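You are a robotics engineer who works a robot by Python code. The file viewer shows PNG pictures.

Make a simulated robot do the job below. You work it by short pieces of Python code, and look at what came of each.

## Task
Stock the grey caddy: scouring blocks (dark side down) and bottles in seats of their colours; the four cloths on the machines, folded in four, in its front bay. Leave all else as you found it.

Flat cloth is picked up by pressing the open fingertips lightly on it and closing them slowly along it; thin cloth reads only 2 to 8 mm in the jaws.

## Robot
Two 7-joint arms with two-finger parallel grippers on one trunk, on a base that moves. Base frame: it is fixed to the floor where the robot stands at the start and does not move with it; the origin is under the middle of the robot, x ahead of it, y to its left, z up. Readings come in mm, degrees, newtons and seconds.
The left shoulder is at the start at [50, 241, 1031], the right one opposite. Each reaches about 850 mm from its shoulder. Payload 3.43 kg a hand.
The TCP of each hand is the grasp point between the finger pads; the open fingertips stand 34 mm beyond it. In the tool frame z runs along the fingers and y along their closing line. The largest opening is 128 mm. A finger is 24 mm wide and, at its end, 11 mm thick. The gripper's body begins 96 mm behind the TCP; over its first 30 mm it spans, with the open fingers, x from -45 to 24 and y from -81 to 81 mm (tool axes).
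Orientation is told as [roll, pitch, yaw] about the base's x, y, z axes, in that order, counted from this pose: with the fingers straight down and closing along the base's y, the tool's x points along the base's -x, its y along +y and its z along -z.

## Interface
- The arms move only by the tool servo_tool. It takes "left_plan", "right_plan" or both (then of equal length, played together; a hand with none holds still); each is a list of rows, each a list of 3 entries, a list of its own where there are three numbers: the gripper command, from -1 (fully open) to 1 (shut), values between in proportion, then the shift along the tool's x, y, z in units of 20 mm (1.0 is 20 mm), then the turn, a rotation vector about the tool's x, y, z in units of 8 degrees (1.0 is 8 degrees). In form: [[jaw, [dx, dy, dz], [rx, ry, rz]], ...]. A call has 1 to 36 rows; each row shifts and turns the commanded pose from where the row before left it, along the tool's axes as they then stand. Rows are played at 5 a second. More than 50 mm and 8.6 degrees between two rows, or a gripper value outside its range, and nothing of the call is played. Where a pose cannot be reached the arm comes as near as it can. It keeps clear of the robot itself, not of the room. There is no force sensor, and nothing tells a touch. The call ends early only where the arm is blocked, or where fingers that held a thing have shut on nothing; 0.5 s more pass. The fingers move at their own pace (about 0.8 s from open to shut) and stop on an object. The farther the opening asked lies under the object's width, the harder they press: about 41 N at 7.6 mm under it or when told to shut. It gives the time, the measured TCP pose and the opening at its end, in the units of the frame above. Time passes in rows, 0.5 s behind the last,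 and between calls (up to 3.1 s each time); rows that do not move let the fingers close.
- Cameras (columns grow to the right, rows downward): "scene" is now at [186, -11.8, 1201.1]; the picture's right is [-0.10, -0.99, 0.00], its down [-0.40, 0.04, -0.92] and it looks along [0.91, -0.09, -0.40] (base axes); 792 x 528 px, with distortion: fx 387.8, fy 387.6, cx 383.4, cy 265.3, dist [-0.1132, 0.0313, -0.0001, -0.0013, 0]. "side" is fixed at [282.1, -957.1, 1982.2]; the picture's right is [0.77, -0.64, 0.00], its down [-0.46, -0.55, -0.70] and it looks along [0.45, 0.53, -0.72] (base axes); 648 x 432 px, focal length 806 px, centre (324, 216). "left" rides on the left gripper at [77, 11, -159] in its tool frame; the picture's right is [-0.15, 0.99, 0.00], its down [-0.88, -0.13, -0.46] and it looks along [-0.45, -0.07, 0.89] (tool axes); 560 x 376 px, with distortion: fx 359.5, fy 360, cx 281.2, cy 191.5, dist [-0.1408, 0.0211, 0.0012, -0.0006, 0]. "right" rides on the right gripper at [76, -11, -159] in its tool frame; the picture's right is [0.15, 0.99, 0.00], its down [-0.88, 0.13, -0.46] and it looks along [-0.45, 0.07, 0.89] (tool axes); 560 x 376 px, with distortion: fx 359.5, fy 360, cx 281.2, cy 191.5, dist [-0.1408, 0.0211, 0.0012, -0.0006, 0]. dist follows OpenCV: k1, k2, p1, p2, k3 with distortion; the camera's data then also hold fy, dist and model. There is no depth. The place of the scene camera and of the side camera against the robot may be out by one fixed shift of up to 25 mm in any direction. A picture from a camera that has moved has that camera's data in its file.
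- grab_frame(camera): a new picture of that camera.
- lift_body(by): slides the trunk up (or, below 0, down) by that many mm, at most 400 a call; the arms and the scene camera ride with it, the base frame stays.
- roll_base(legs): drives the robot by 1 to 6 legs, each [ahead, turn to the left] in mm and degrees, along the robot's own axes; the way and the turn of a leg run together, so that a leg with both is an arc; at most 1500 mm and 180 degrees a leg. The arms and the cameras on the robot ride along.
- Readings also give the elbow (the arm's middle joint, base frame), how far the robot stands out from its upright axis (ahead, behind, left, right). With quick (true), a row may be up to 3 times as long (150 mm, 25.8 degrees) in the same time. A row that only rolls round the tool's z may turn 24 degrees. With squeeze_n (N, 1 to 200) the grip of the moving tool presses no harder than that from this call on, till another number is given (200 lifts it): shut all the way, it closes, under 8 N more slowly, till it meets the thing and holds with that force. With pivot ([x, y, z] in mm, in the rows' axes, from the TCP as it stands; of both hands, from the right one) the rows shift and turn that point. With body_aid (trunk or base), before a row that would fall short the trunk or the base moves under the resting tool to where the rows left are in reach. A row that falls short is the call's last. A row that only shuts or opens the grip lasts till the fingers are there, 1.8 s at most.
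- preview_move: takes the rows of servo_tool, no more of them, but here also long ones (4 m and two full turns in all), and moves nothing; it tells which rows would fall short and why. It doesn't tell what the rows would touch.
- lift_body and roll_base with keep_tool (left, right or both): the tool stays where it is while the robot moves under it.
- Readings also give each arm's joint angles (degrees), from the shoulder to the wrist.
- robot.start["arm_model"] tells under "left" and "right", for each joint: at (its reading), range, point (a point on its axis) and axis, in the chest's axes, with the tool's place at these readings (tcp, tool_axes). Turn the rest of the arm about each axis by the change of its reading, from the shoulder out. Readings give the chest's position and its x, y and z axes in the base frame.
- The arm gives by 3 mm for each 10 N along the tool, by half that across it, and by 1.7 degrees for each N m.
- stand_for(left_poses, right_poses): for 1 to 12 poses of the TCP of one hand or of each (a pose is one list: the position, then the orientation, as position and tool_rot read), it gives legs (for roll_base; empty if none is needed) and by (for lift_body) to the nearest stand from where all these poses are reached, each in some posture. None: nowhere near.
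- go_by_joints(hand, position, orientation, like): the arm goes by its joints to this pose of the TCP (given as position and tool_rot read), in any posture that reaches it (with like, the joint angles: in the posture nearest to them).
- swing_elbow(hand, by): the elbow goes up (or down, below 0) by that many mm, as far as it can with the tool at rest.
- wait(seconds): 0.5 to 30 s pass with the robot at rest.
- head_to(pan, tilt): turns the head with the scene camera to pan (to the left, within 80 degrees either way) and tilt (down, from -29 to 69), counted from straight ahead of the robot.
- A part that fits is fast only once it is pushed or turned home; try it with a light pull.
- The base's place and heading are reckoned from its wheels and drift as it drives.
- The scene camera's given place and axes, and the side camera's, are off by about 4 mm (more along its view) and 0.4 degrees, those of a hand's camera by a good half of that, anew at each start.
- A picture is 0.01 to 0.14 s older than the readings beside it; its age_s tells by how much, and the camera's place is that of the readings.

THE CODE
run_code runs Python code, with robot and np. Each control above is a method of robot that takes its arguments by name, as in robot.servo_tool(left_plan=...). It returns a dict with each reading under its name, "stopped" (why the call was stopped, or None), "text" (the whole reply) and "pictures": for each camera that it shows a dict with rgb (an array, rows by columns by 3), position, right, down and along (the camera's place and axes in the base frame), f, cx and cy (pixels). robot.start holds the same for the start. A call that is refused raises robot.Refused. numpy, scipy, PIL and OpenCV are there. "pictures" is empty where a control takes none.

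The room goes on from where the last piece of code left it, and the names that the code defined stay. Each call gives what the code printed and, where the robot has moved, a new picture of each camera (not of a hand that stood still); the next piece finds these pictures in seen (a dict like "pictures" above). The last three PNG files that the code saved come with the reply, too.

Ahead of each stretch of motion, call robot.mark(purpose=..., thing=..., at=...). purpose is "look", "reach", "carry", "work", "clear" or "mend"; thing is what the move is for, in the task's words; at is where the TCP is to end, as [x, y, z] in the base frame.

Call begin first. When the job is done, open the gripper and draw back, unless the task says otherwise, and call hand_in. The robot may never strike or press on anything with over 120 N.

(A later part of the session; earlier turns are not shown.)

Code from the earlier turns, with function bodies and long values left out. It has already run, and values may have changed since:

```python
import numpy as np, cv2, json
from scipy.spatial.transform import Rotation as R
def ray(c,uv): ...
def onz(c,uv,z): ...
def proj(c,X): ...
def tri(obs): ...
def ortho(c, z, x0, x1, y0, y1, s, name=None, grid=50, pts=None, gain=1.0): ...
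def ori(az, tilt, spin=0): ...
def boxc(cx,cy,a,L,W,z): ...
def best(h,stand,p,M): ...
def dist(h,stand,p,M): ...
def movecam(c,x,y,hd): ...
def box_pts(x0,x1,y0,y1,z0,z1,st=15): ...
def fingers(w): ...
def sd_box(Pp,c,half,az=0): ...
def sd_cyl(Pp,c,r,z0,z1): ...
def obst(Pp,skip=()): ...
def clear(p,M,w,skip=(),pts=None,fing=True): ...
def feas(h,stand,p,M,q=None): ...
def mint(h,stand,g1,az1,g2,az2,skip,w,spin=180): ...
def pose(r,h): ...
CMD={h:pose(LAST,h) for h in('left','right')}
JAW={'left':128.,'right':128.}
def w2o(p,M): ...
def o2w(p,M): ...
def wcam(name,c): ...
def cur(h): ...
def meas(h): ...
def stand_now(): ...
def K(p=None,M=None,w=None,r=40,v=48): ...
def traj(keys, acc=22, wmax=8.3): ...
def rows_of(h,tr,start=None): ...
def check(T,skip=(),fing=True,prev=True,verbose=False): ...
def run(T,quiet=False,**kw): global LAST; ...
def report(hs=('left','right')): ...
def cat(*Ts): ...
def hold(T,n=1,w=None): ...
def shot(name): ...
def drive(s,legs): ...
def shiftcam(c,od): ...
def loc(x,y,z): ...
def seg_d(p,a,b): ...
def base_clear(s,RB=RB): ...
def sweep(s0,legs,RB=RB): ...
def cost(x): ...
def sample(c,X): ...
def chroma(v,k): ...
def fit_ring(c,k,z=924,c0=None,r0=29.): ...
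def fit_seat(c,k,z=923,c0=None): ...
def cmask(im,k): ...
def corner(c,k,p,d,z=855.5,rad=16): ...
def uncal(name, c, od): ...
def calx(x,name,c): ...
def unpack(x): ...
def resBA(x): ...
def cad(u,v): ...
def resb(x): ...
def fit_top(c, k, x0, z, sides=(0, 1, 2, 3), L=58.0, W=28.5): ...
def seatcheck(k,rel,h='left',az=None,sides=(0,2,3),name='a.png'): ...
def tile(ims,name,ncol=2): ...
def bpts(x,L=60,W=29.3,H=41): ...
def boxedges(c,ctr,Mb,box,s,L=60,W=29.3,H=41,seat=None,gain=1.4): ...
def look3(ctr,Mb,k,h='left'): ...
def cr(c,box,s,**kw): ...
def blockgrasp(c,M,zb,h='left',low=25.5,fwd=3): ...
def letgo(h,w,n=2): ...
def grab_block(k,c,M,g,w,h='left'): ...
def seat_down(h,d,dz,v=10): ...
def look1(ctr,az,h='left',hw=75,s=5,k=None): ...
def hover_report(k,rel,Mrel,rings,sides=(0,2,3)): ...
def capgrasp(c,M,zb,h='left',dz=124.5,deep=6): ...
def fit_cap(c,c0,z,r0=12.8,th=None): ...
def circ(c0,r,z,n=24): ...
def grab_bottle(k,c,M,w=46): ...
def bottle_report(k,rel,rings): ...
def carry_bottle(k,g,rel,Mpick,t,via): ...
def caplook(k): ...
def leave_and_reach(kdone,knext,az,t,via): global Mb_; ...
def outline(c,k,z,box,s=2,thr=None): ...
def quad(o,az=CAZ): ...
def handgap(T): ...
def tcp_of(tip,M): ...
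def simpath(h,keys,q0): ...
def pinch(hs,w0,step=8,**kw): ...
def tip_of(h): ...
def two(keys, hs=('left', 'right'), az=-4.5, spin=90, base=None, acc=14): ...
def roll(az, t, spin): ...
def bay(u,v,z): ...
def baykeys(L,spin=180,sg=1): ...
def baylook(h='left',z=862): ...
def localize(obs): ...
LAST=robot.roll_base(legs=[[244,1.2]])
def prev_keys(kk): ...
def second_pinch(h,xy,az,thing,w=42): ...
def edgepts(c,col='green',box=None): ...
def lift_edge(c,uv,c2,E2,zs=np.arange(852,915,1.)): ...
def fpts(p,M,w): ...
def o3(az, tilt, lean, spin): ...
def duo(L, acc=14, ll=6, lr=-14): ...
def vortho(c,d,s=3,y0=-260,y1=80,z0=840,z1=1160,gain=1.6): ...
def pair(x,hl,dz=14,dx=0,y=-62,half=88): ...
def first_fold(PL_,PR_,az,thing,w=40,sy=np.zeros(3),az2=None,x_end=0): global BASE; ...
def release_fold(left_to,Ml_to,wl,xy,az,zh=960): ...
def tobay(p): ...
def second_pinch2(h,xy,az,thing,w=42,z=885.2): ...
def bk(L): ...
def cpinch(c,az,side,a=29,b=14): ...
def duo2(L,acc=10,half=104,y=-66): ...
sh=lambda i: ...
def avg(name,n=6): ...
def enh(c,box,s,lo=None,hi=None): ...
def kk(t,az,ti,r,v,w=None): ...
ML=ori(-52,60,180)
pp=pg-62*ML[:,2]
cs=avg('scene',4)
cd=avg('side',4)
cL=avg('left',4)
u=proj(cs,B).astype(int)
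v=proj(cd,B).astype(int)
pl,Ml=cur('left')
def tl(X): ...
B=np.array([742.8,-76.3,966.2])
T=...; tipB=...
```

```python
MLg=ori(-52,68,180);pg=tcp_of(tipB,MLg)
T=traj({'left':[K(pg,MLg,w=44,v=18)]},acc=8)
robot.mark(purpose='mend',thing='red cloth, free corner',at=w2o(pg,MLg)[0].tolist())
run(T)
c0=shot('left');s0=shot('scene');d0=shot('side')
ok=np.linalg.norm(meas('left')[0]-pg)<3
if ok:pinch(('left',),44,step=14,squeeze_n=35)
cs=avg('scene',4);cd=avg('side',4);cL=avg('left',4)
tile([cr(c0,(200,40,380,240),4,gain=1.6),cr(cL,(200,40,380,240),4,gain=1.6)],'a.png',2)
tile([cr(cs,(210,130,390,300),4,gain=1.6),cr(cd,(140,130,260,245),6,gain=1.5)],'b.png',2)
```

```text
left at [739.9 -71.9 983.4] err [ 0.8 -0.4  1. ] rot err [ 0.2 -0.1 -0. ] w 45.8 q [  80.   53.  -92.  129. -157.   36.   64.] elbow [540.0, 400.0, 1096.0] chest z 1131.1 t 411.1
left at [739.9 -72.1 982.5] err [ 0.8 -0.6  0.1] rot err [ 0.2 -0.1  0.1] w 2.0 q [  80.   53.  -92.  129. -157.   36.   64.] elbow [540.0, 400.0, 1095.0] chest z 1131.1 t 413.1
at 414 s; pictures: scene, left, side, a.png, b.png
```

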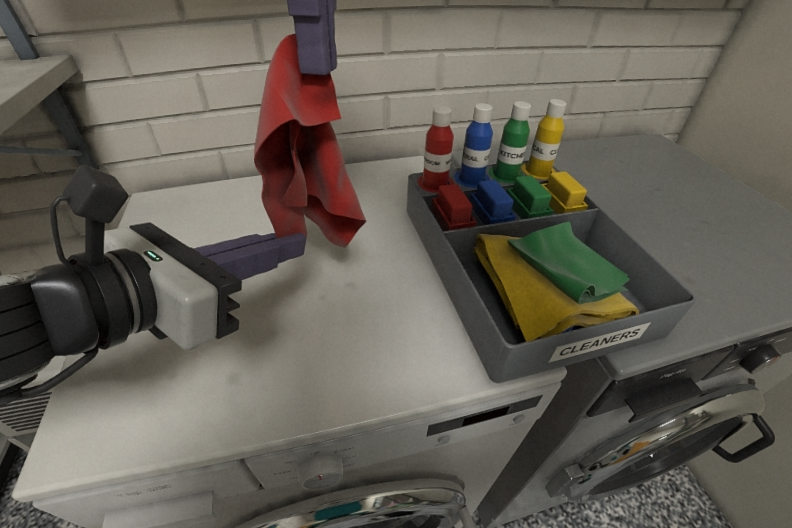

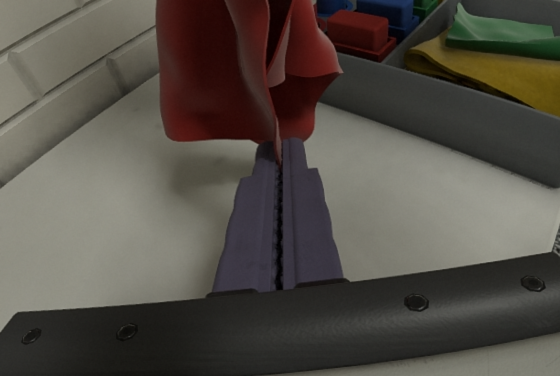

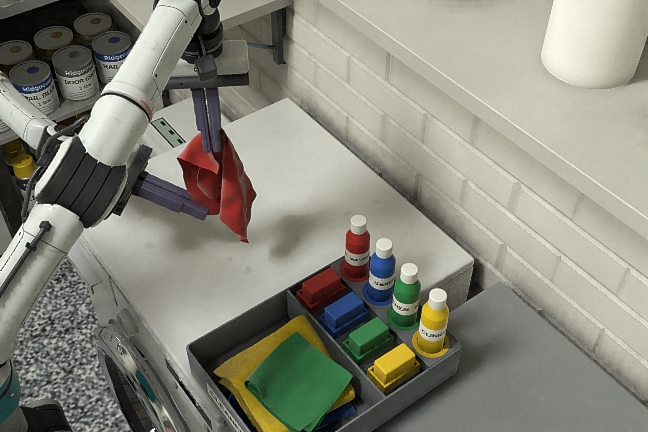

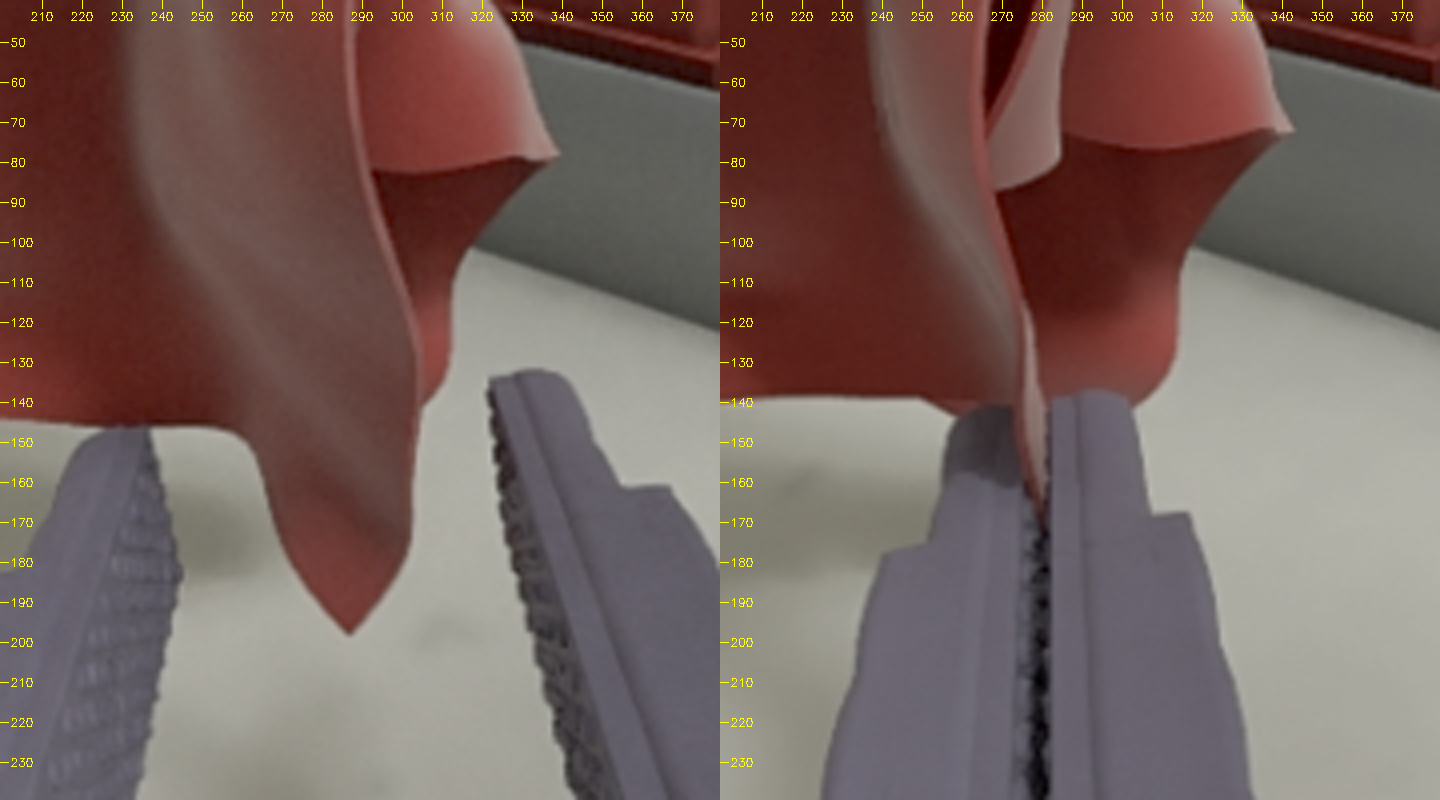

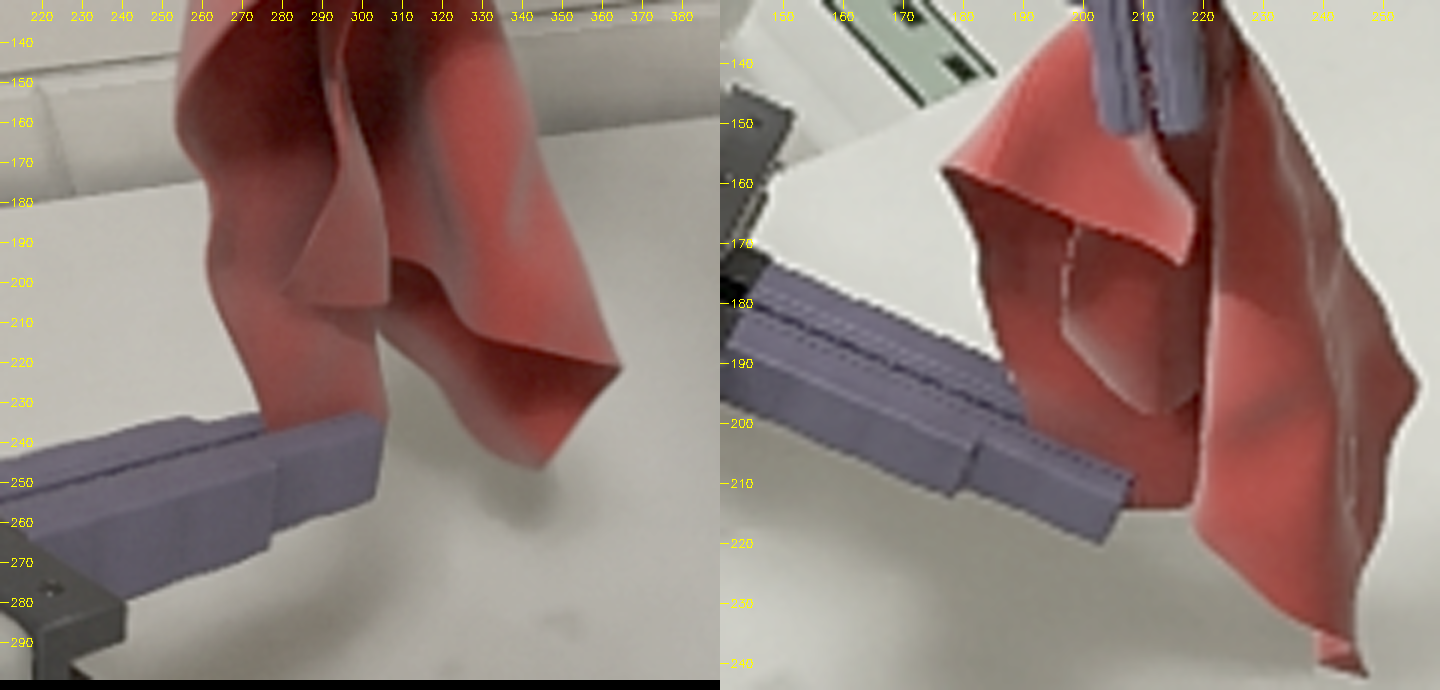

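```python
from scipy.spatial.transform import Slerp
def sl(Ma,Mb,t):return Slerp([0,1],R.from_matrix([Ma,Mb]))(t).as_matrix()
Mv=ori(0,0,90);Ml0=cur('left')[1];Mr0=cur('right')[1]
kl=[];kr=[]
for t,tlp,trp,r in [(.42,(752,-2,1020),(756,-150,1135),60),(.8,(750,36,1088),(752,-156,1100),40),(1,(750,46,1122),(750,-156,1056),0)]:
    Ma=sl(Ml0,Mv,t);Mb=sl(Mr0,Mv,min(1,t*1.2))
    kl.append(K(tcp_of(tlp,Ma),Ma,r=r,v=34));kr.append(K(tcp_of(trp,Mb),Mb))
T=traj({'left':kl,'right':kr},acc=9)
check(T);print(handgap(T))
print([round(np.linalg.norm(a[0]+34*a[1][:,2]-b[0]-34*b[1][:,2])) for a,b in zip(T['left'],T['right'])])
```

```text
left 16 rows; clearance (95.7, 'tshelf', 15) ik err 0.0 q end [126.  25. -98.  72. -61. 107. -35.] min elbow 72
right 16 rows; clearance (64.3, 'tshelf', 0) ik err 0.0 q end [ 124.    8. -110.   64.  -54.   93.  133.] min elbow 38
every row is in reach
57.0
[180, 178, 175, 174, 176, 179, 181, 182, 181, 182, 186, 191, 197, 204, 209, 213]
at 414 s; pictures: scene, side
```

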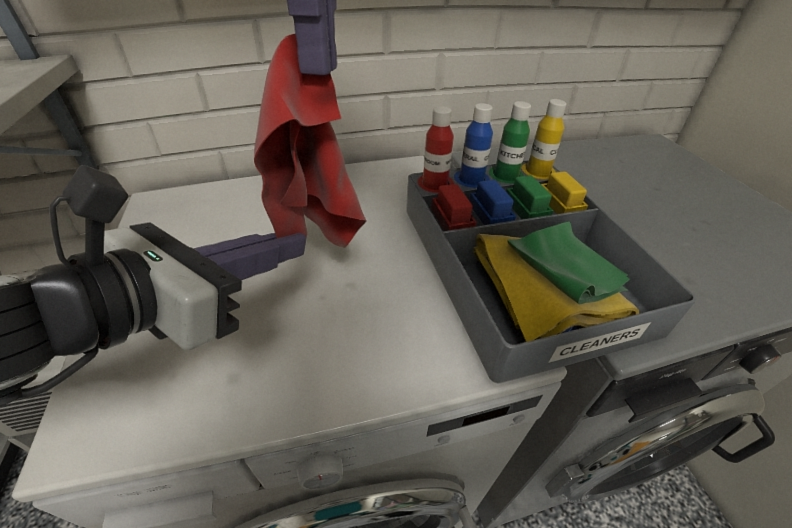

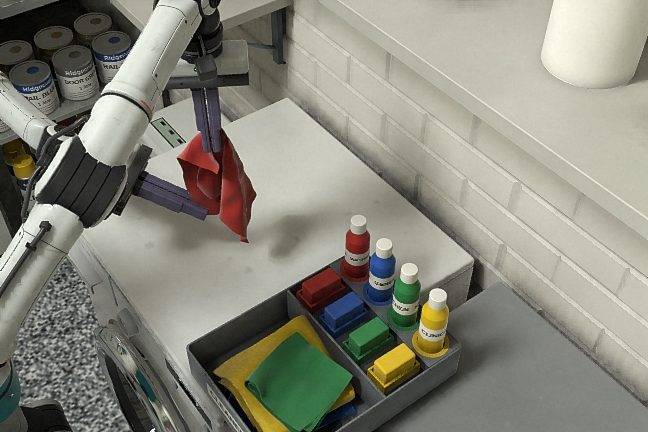

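```python
kl=[];kr=[]
for t,tlp,trp,r in [(.42,(752,-2,1018),(756,-150,1135),60),(.8,(750,36,1080),(752,-156,1104),40),(1,(750,46,1108),(750,-156,1074),0)]:
    Ma=sl(Ml0,Mv,t);Mb=sl(Mr0,Mv,min(1,t*1.2))
    kl.append(K(tcp_of(tlp,Ma),Ma,r=r,v=34));kr.append(K(tcp_of(trp,Mb),Mb))
T=traj({'left':kl,'right':kr},acc=9)
print(handgap(T))
robot.mark(purpose='mend',thing='red cloth, spread it',at=w2o(*T['left'][-1][:2])[0].tolist())
run(T)
cs=avg('scene',4);cd=avg('side',4);cL=avg('left',4);cR=avg('right',4)
tile([cr(cs,(100,70,420,360),3,gain=1.6),cr(cd,(110,70,280,280),4,gain=1.5)],'a.png',2)
```

```text
57.0
left at [ 750.6   46.4 1142.8] err [0.6 0.4 0.8] rot err [-0.1  0.1  0. ] w 2.0 q [ 127.   26. -103.   74.  -59.  103.  -35.] elbow [555.0, 278.0, 1302.0] chest z 1130.5 t 417.2
right at [ 750.2 -155.1 1108.5] err [0.2 0.9 0.5] rot err [-0.2 -0.2 -0.3] w 2.5 q [ 129.    5. -118.   61.  -46.   92.  130.] elbow [491.0, -328.0, 1319.0] chest z 1130.5 t 417.2
at 418 s; pictures: scene, right, left, side, a.png
```

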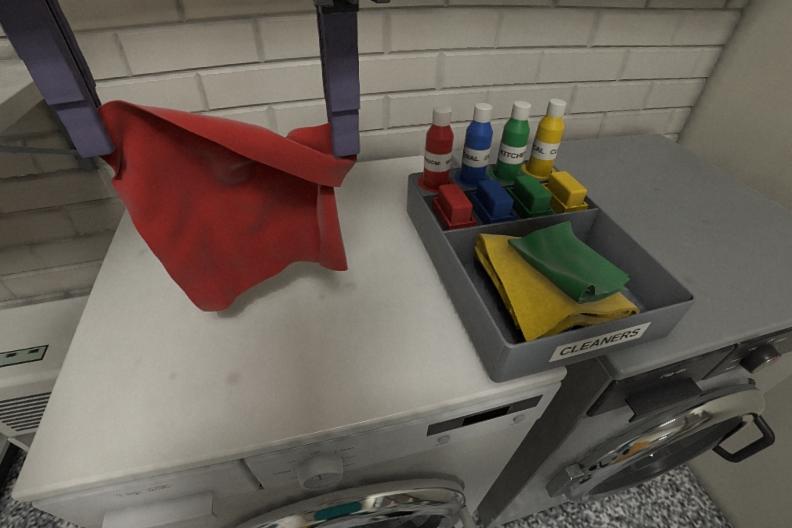

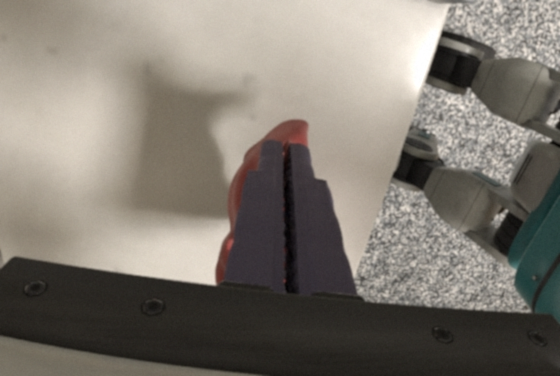

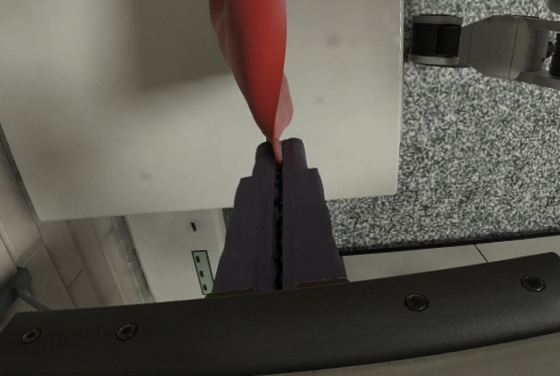

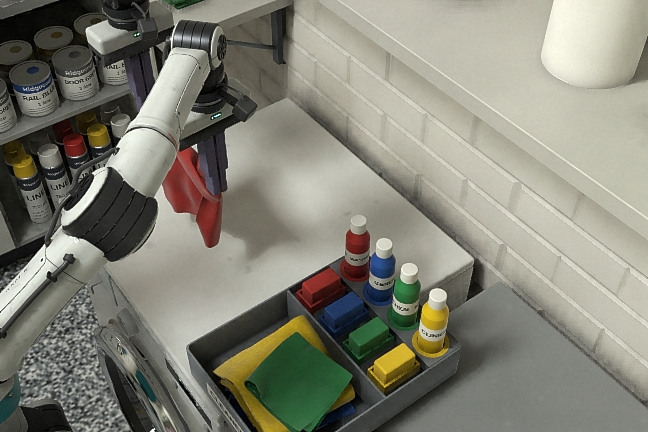

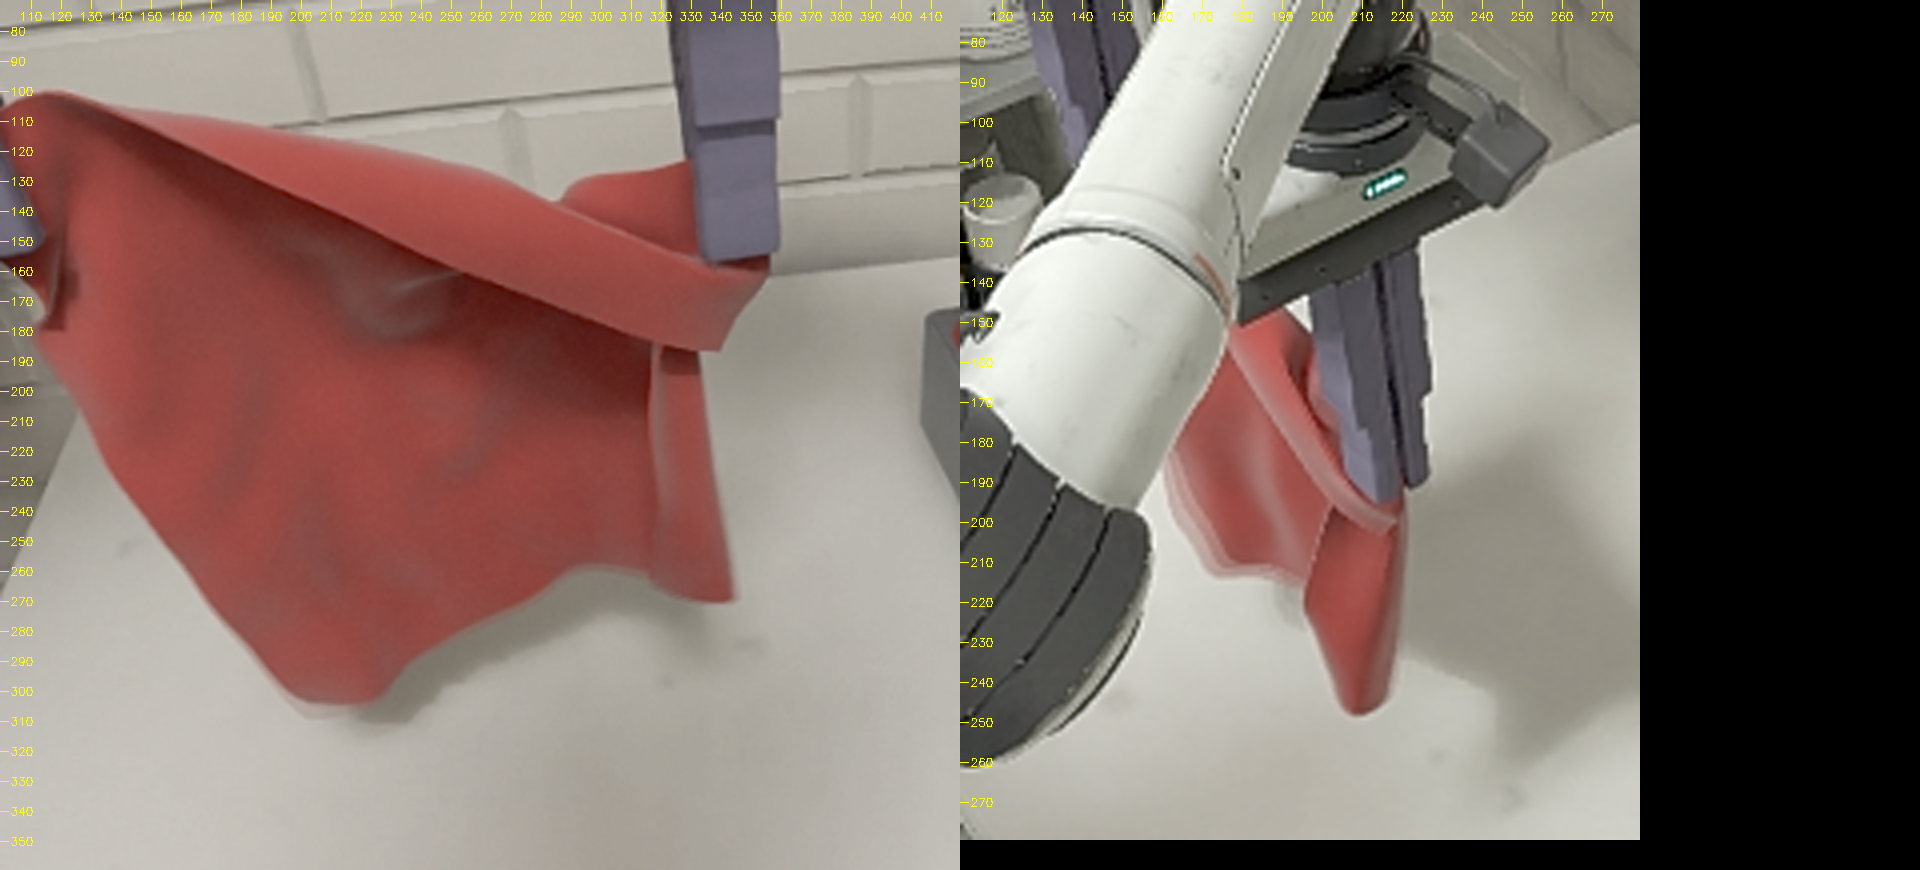

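```python
cs=avg('scene',6);cd=avg('side',6);cL=avg('left',4);cR=avg('right',4)
tile([cr(cs,(170,170,370,330),5,gain=1.6),cr(cd,(150,160,240,260),8,gain=1.5)],'a.png',2)
tile([cr(cR,(190,100,340,300),4,gain=1.6),cr(cL,(190,0,340,200),4,gain=1.6)],'b.png',2)
def onx(c,uv,x):
    v=ray(c,uv);o=np.array(c['position']);return o+v*(x-o[0])/v[0]
for uv in [(115,100),(118,178),(200,302),(226,303),(295,258),(316,262),(344,269),(339,186),(356,160),(289,133),(330,123)]:print(uv,onx(cs,uv,750))
```

```text
(115, 100) [ 750.    20.9 1146.1]
(118, 178) [ 750.    44.6 1082.5]
(200, 302) [750.   25.6 917.2]
(226, 303) [750.   -1.1 906.9]
(295, 258) [750.  -89.7 954.1]
(316, 262) [ 750.  -112.1  941.9]
(344, 269) [ 750.  -143.8  921.8]
(339, 186) [ 750.  -146.3 1036.6]
(356, 160) [ 750.  -165.  1062.6]
(289, 133) [ 750.  -105.6 1098.8]
(330, 123) [ 750.  -142.8 1103. ]
at 420 s; pictures: a.png, b.png
```

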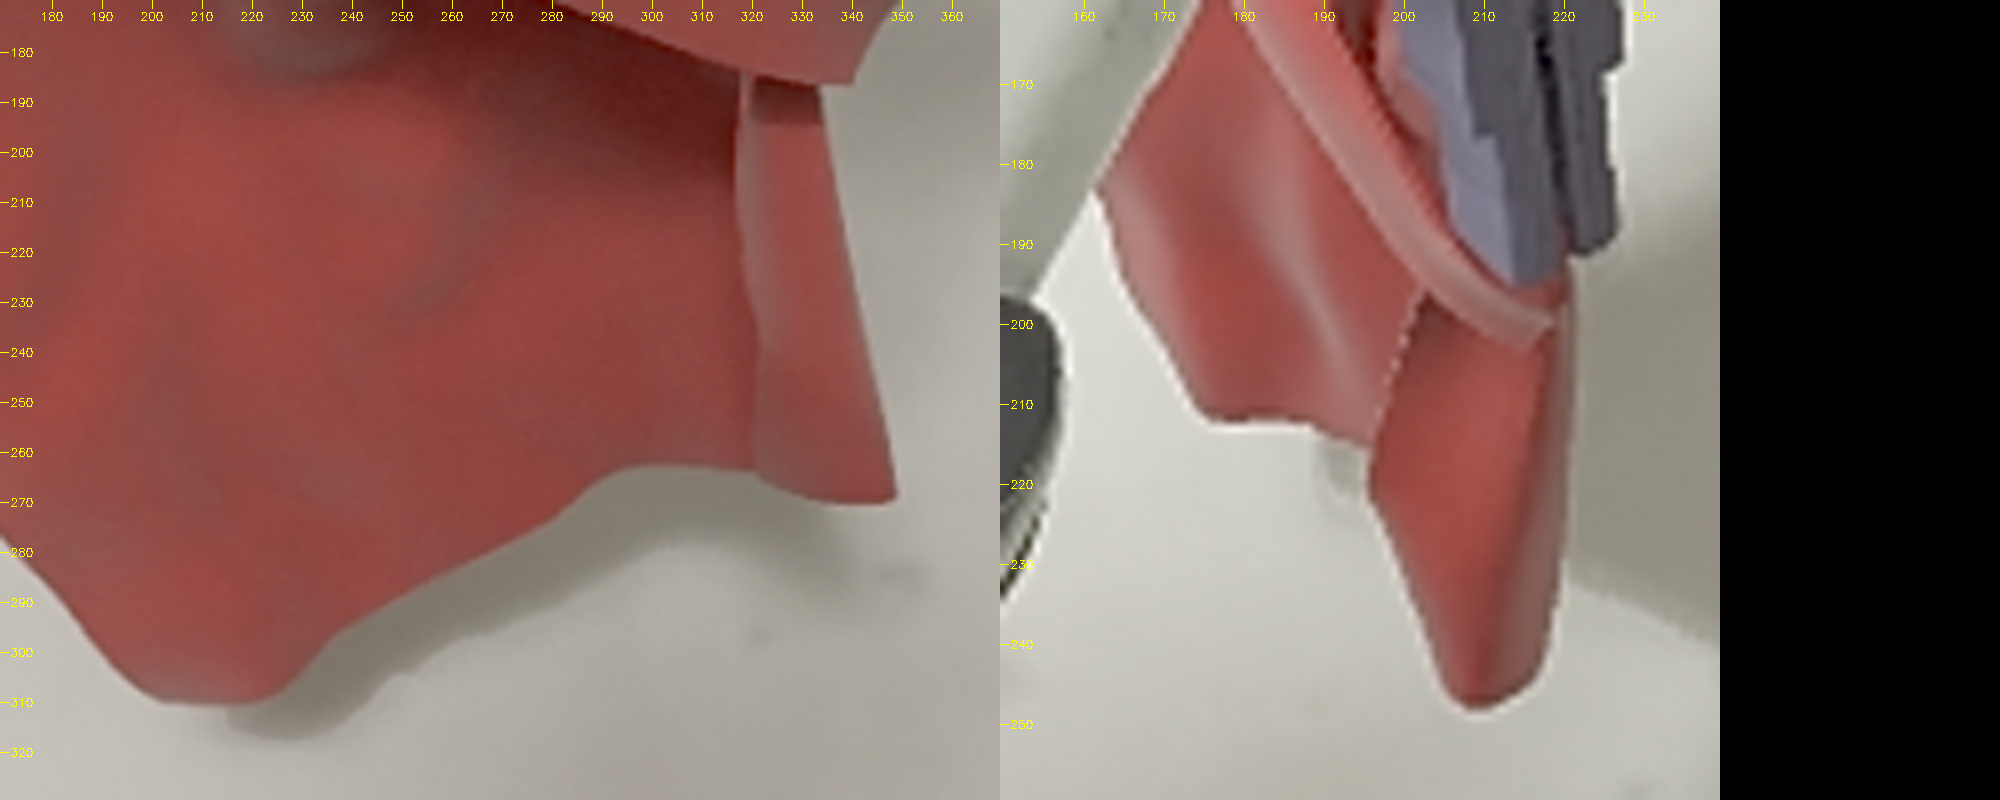

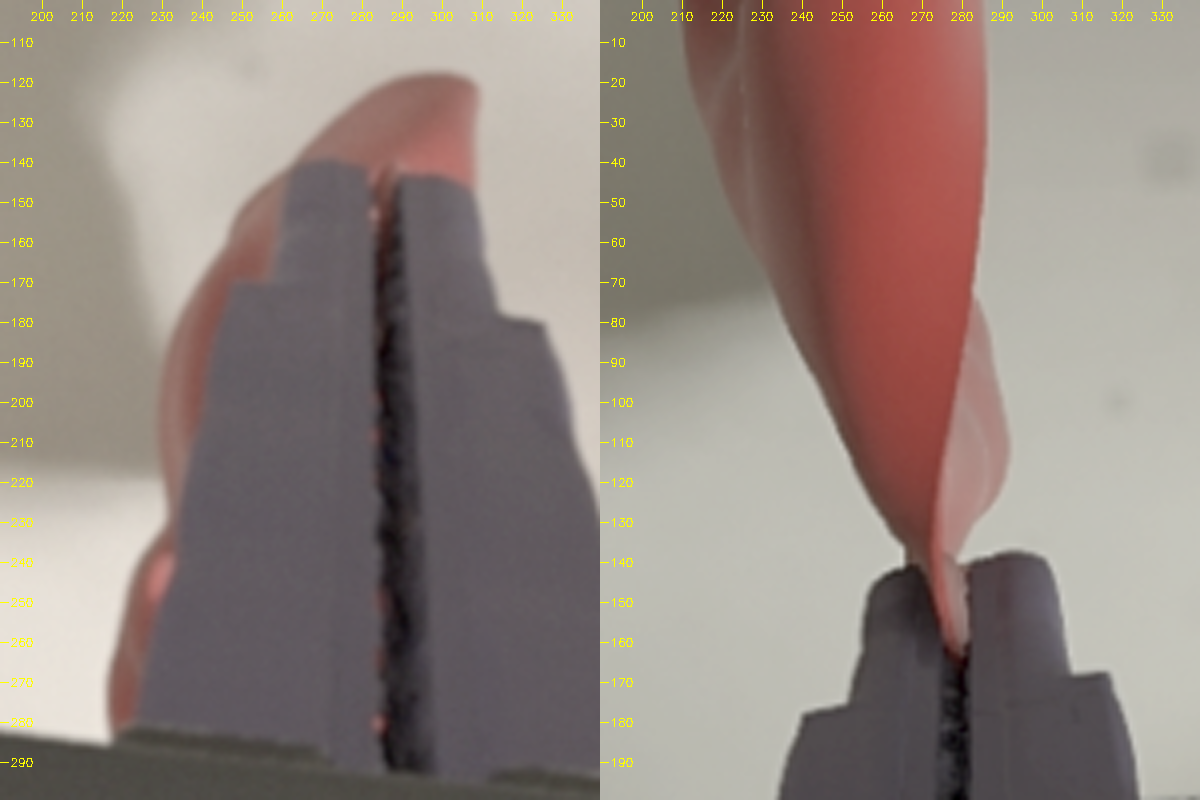

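```python
cs=avg('scene',4);cd=avg('side',6)
tile([cr(cs,(170,170,370,330),5,gain=1.6),cr(cd,(150,160,240,260),8,gain=1.5)],'a.png',2)
for uv in [(20,493),(150,470),(300,440),(450,408)]:print(uv,onz(cs,uv,852))
for a,b in [((320,264),(196,216)),((347,270),(213,248)),((200,309),(176,212)),((226,309),(188,212))]:print(a,b,tri([(cs,a),(cd,b)]))
```

```text
(20, 493) [609.9 215.7 852. ]
(150, 470) [599.7  93.3 852. ]
(300, 440) [590.6 -55.4 852. ]
(450, 408) [ 578.  -215.2  852. ]
(320, 264) (196, 216) (array([ 724.8, -108.4,  976. ]), [array([-7.1, -9.6]), array([-1.7,  7.1])])
(347, 270) (213, 248) (array([ 733.7, -144. ,  936.1]), [array([-0.4, -0.6]), array([-0.1,  0.5])])
(200, 309) (176, 212) (array([764.9,  31.3, 879.8]), [array([5.5, 5.4]), array([ 0.3, -4.9])])
(226, 309) (188, 212) (array([775.3,   9.2, 873.8]), [array([-1.2, -1.4]), array([-0.2,  1.2])])
at 420 s; pictures: a.png
```

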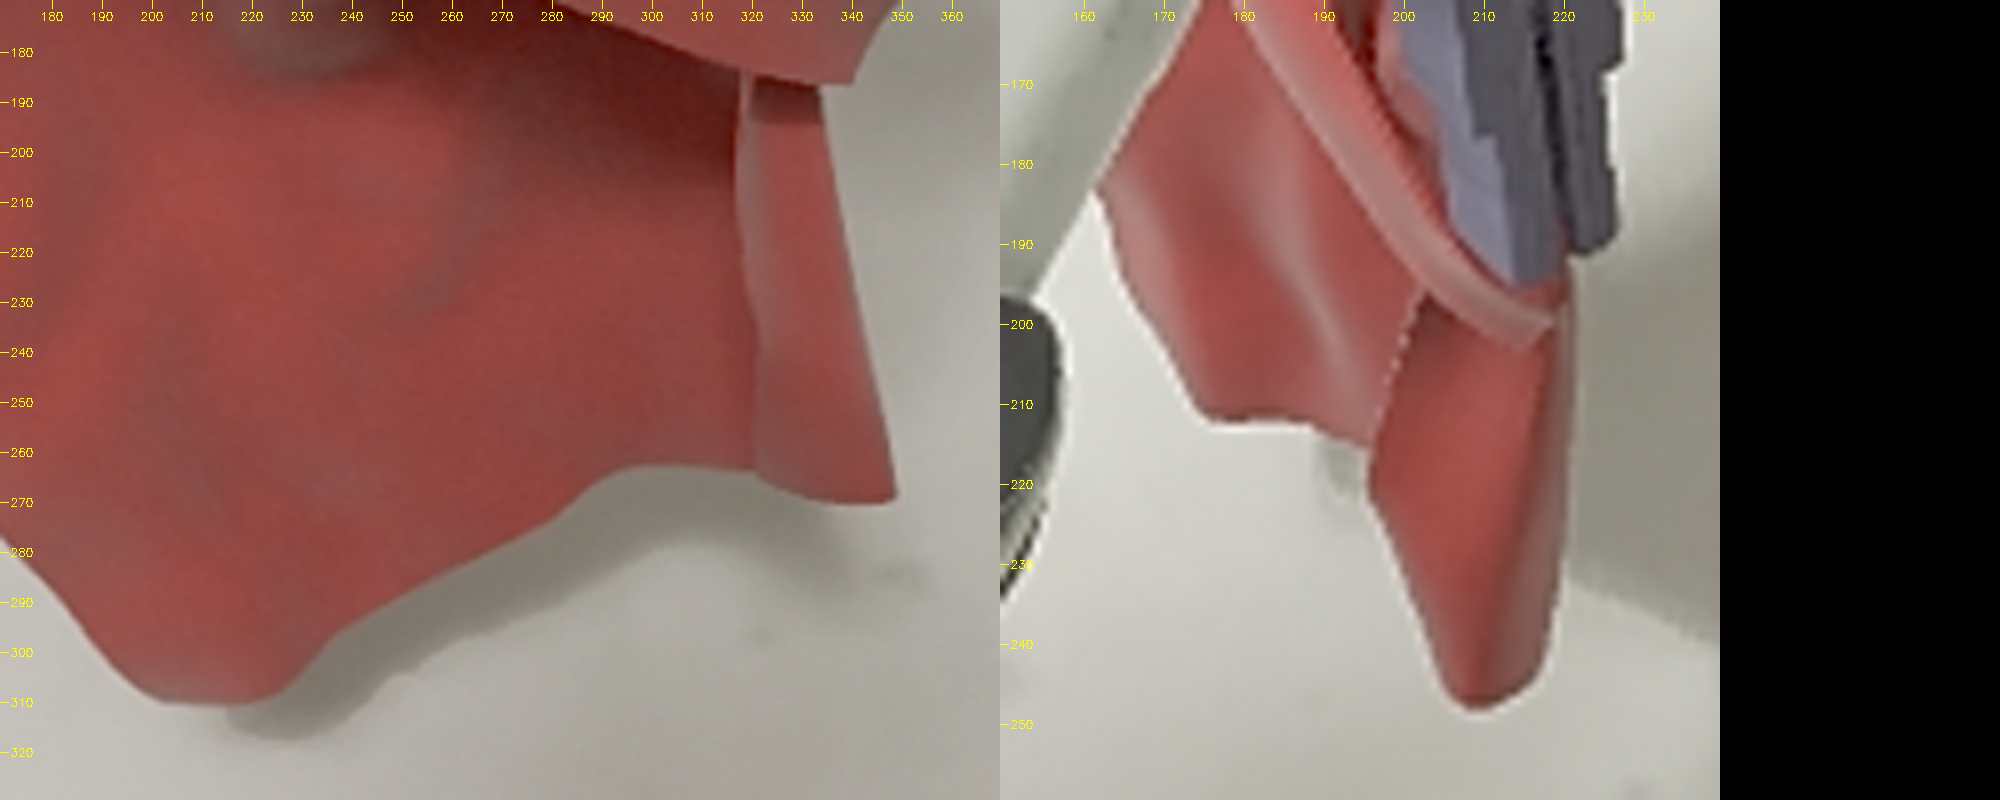

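```python
kl=[];kr=[]
for (xl,hl,yl),(xr,hr,yr),ti,le,r,v in [((620,252,46),(620,204,-152),0,0,50,36),((566,228,46),(566,173,-150),0,0,30,22),((566,186,46),(566,131,-150),0,0,20,16),((650,168,46),(640,116,-151),0,0,50,26),((786,72,47),(745,54,-154),2,-3,60,28),((842,18,48),(783,15,-156),4,-5,20,18),((850,4,48),(790,4,-156),4,-5,0,10)]:
    Ma=ori(0,0,90);Mb=o3(0,ti,le,90)
    kl.append(K(tcp_of((xl,yl,852+hl),Ma),Ma,r=r,v=v));kr.append(K(tcp_of((xr,yr,852+hr),Mb),Mb))
T=traj({'left':kl,'right':kr},acc=8)
check(T);print(handgap(T))
print(robot.preview_move(**{h+'_plan':rows_of(h,tr[:36])[0] for h,tr in T.items()})['text'][:600])
print(feas('right',stand_now(),tcp_of((848,-156,853),o3(0,4,-5,90)),o3(0,4,-5,90),np.array(LAST['right_joint angles']))[:2])
```

```text
left 27 rows; clearance (4.0, 'table', 26) ik err 0.0 q end [  97.   22. -104.   62.  -79.   83.  -44.] min elbow 62
right 27 rows; clearance (2.2, 'table', 26) ik err 0.0 q end [ 102.   13. -112.   72.  -72.   70.  137.] min elbow 64
every row is in reach
51.0
every row is in reach
(np.True_, array([  98.9,    3. , -114.3,   47.5,  -64.9,   73. ,  122.6]))
at 420 s; pictures: scene, side
```

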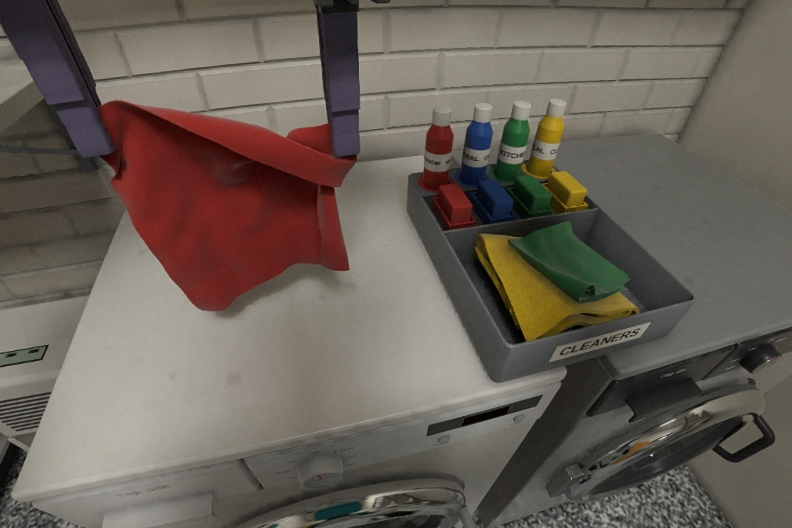

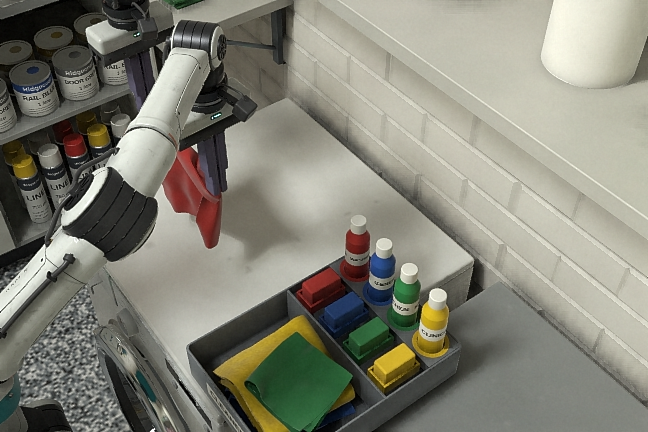

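```python
robot.mark(purpose='mend',thing='red cloth, lay it flat',at=w2o(*T['left'][-1][:2])[0].tolist())
run(T)
cs=avg('scene',4);cd=avg('side',4);cL=avg('left',4);cR=avg('right',4)
tile([ortho(cs,855,580,910,-240,110,2.6,gain=1.5),ortho(cd,855,580,910,-240,110,2.6,gain=1.5)],'a.png',2)
```

```text
left at [850.5  48.1 891.8] err [0.5 0.1 1.8] rot err [-0.1 -0.   0. ] w 2.0 q [ 101.   21. -112.   62.  -72.   79.  -45.] elbow [613.0, 246.0, 1179.0] chest z 1130.9 t 425.3
right at [ 787.1 -158.   890.9] err [-0.6  1.   1.1] rot err [-0.3  0.2 -0.1] w 2.5 q [ 111.    8. -126.   72.  -57.   62.  132.] elbow [535.0, -352.0, 1229.0] chest z 1130.9 t 425.3
at 425 s; pictures: scene, right, left, side, a.png
```

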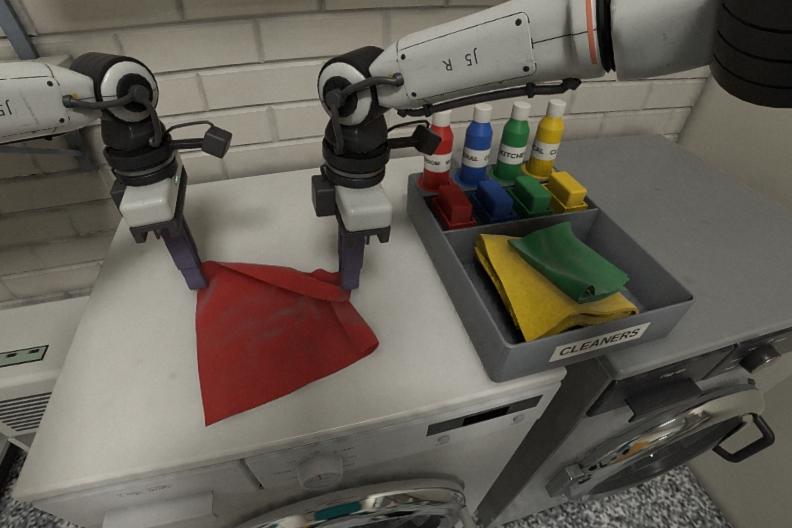

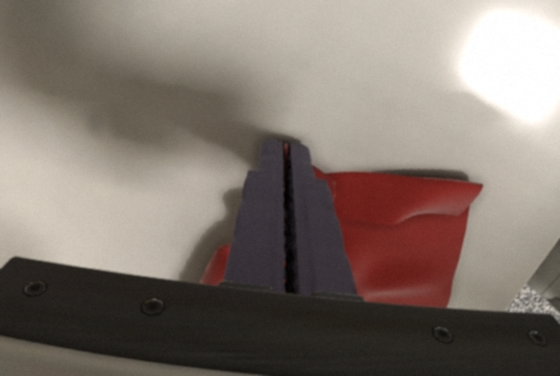

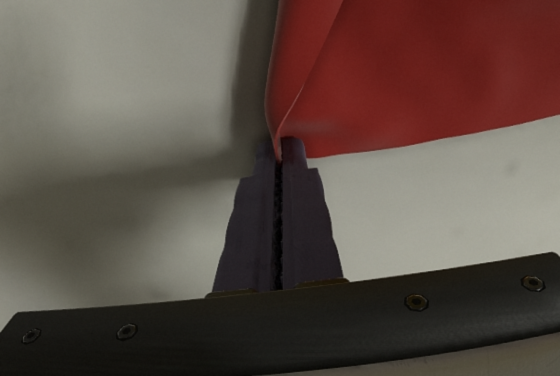

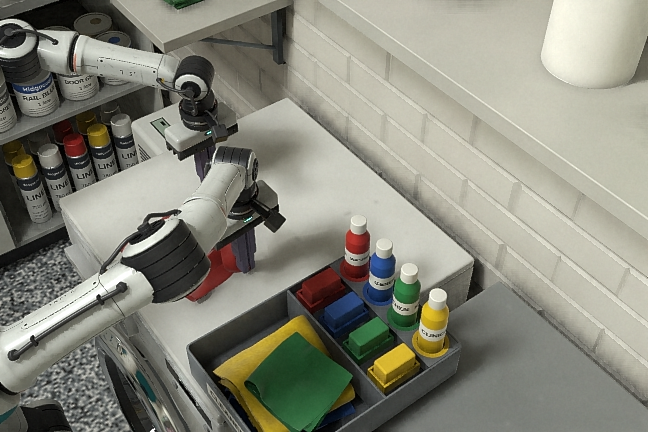

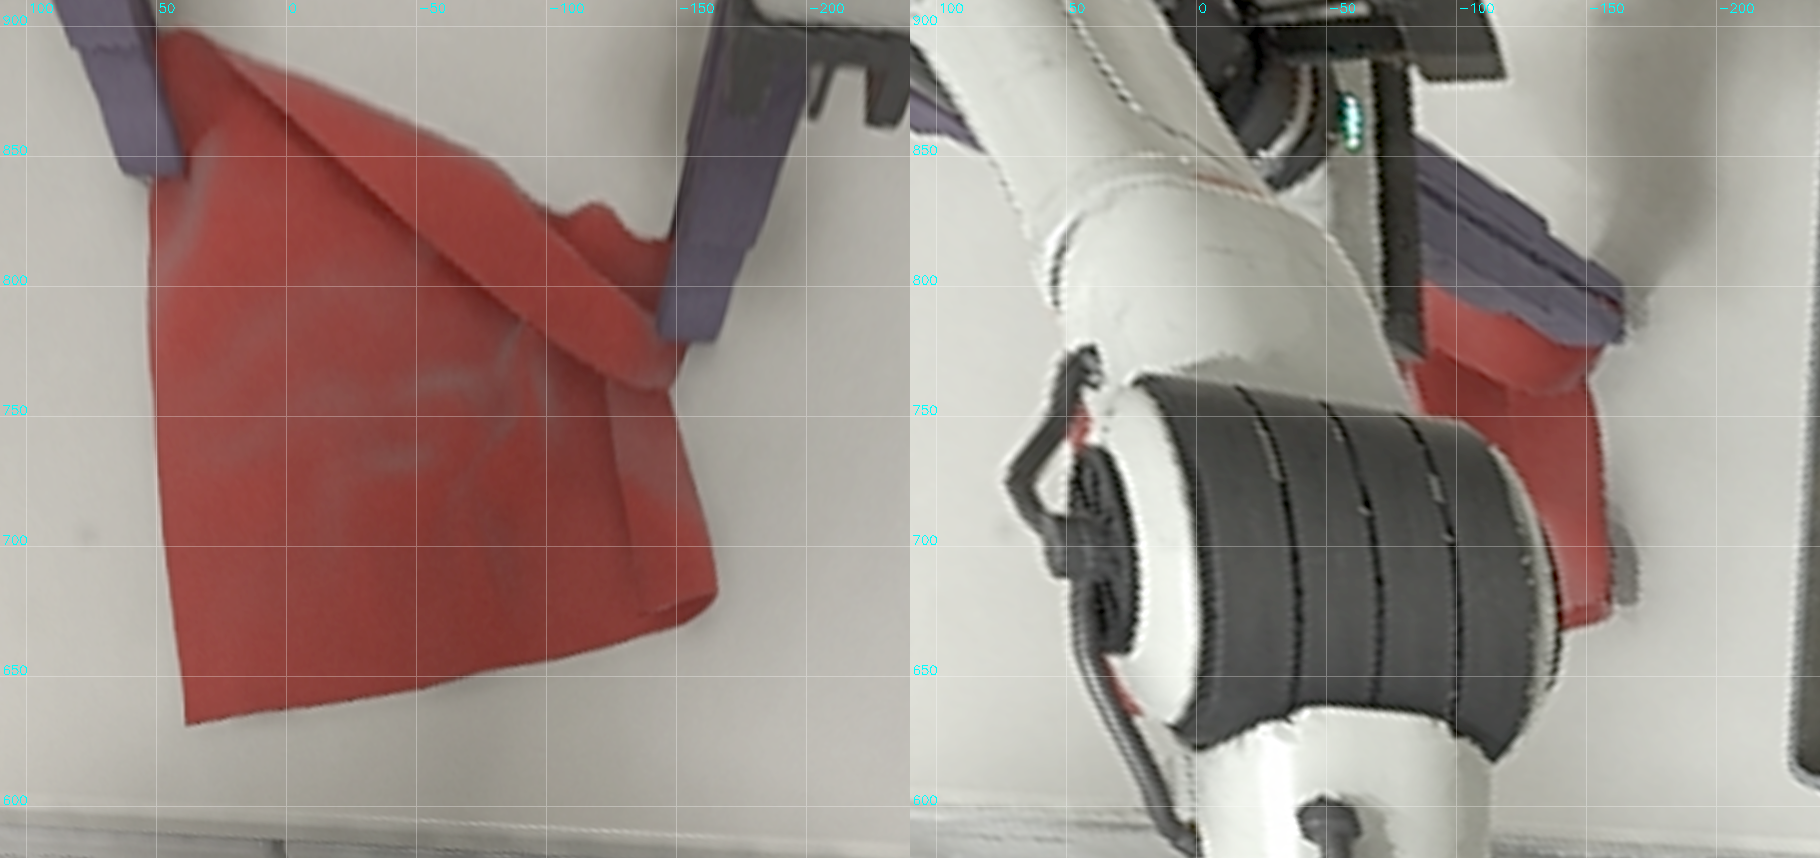

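```python
pl,Ml=cur('left');pr,Mr=cur('right')
ex=np.array([1.,0,0])
T1={'left':[(pl+2*ex,Ml,26),(pl+6*ex,Ml,26),(pl+12*ex,Ml,26)],'right':[(pr+2*ex,Mr,26),(pr+6*ex,Mr,26),(pr+13*ex,Mr,26)]}
sv=dict(JAW),dict(CMD)
for h in T1:JAW[h]=26;CMD[h]=w2o(T1[h][-1][0],T1[h][-1][1])
Mh=ori(6,0,90)
T2=traj({'left':[K(pl+[26,0,4],Ml,r=12,v=16),K(pl+[24,0,60],Ml,r=40,v=30),K([775,24,985],Mh,w=40,v=36)],'right':[K(pr+[44,0,3],Mr,r=12),K(pr+[48,0,66],Mr,r=40),K([795,-166,985],Mh,w=40)]},acc=12)
JAW.update(sv[0]);CMD.update(sv[1])
T=cat(T1,T2);check(T);print(handgap(T))
robot.mark(purpose='clear',thing='red cloth',at=w2o(*T['right'][-1][:2])[0].tolist())
run(T)
cs=avg('scene',4);cd=avg('side',4);cL=avg('left',4);cR=avg('right',4)
tile([ortho(cs,854,590,930,-240,100,2.6,gain=1.5),ortho(cR,854,590,930,-240,100,2.6,gain=1.5)],'a.png',2)
```

```text
left 13 rows; clearance (4.0, 'table', 0) ik err 0.0 q end [ 108.   27. -101.   82.  -73.   90.  -24.] min elbow 51
right 13 rows; clearance (1.3, 'table', 0) ik err 0.0 q end [ 108.    8. -106.   59.  -67.   88.  125.] min elbow 52
every row is in reach
45.0
left at [775.4  24.3 985.2] err [0.4 0.3 0.2] rot err [-0.2 -0.1 -0.1] w 39.0 q [ 114.   26. -110.   82.  -67.   84.  -26.] elbow [589.0, 275.0, 1243.0] chest z 1131.0 t 428.5
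right at [ 794.6 -164.8  985.5] err [-0.4  1.2  0.5] rot err [-0.1  0.3 -0.2] w 38.5 q [ 116.    4. -122.   58.  -53.   82.  121.] elbow [529.9, -326.0, 1256.0] chest z 1131.0 t 428.5
at 428 s; pictures: scene, right, left, side, a.png
```

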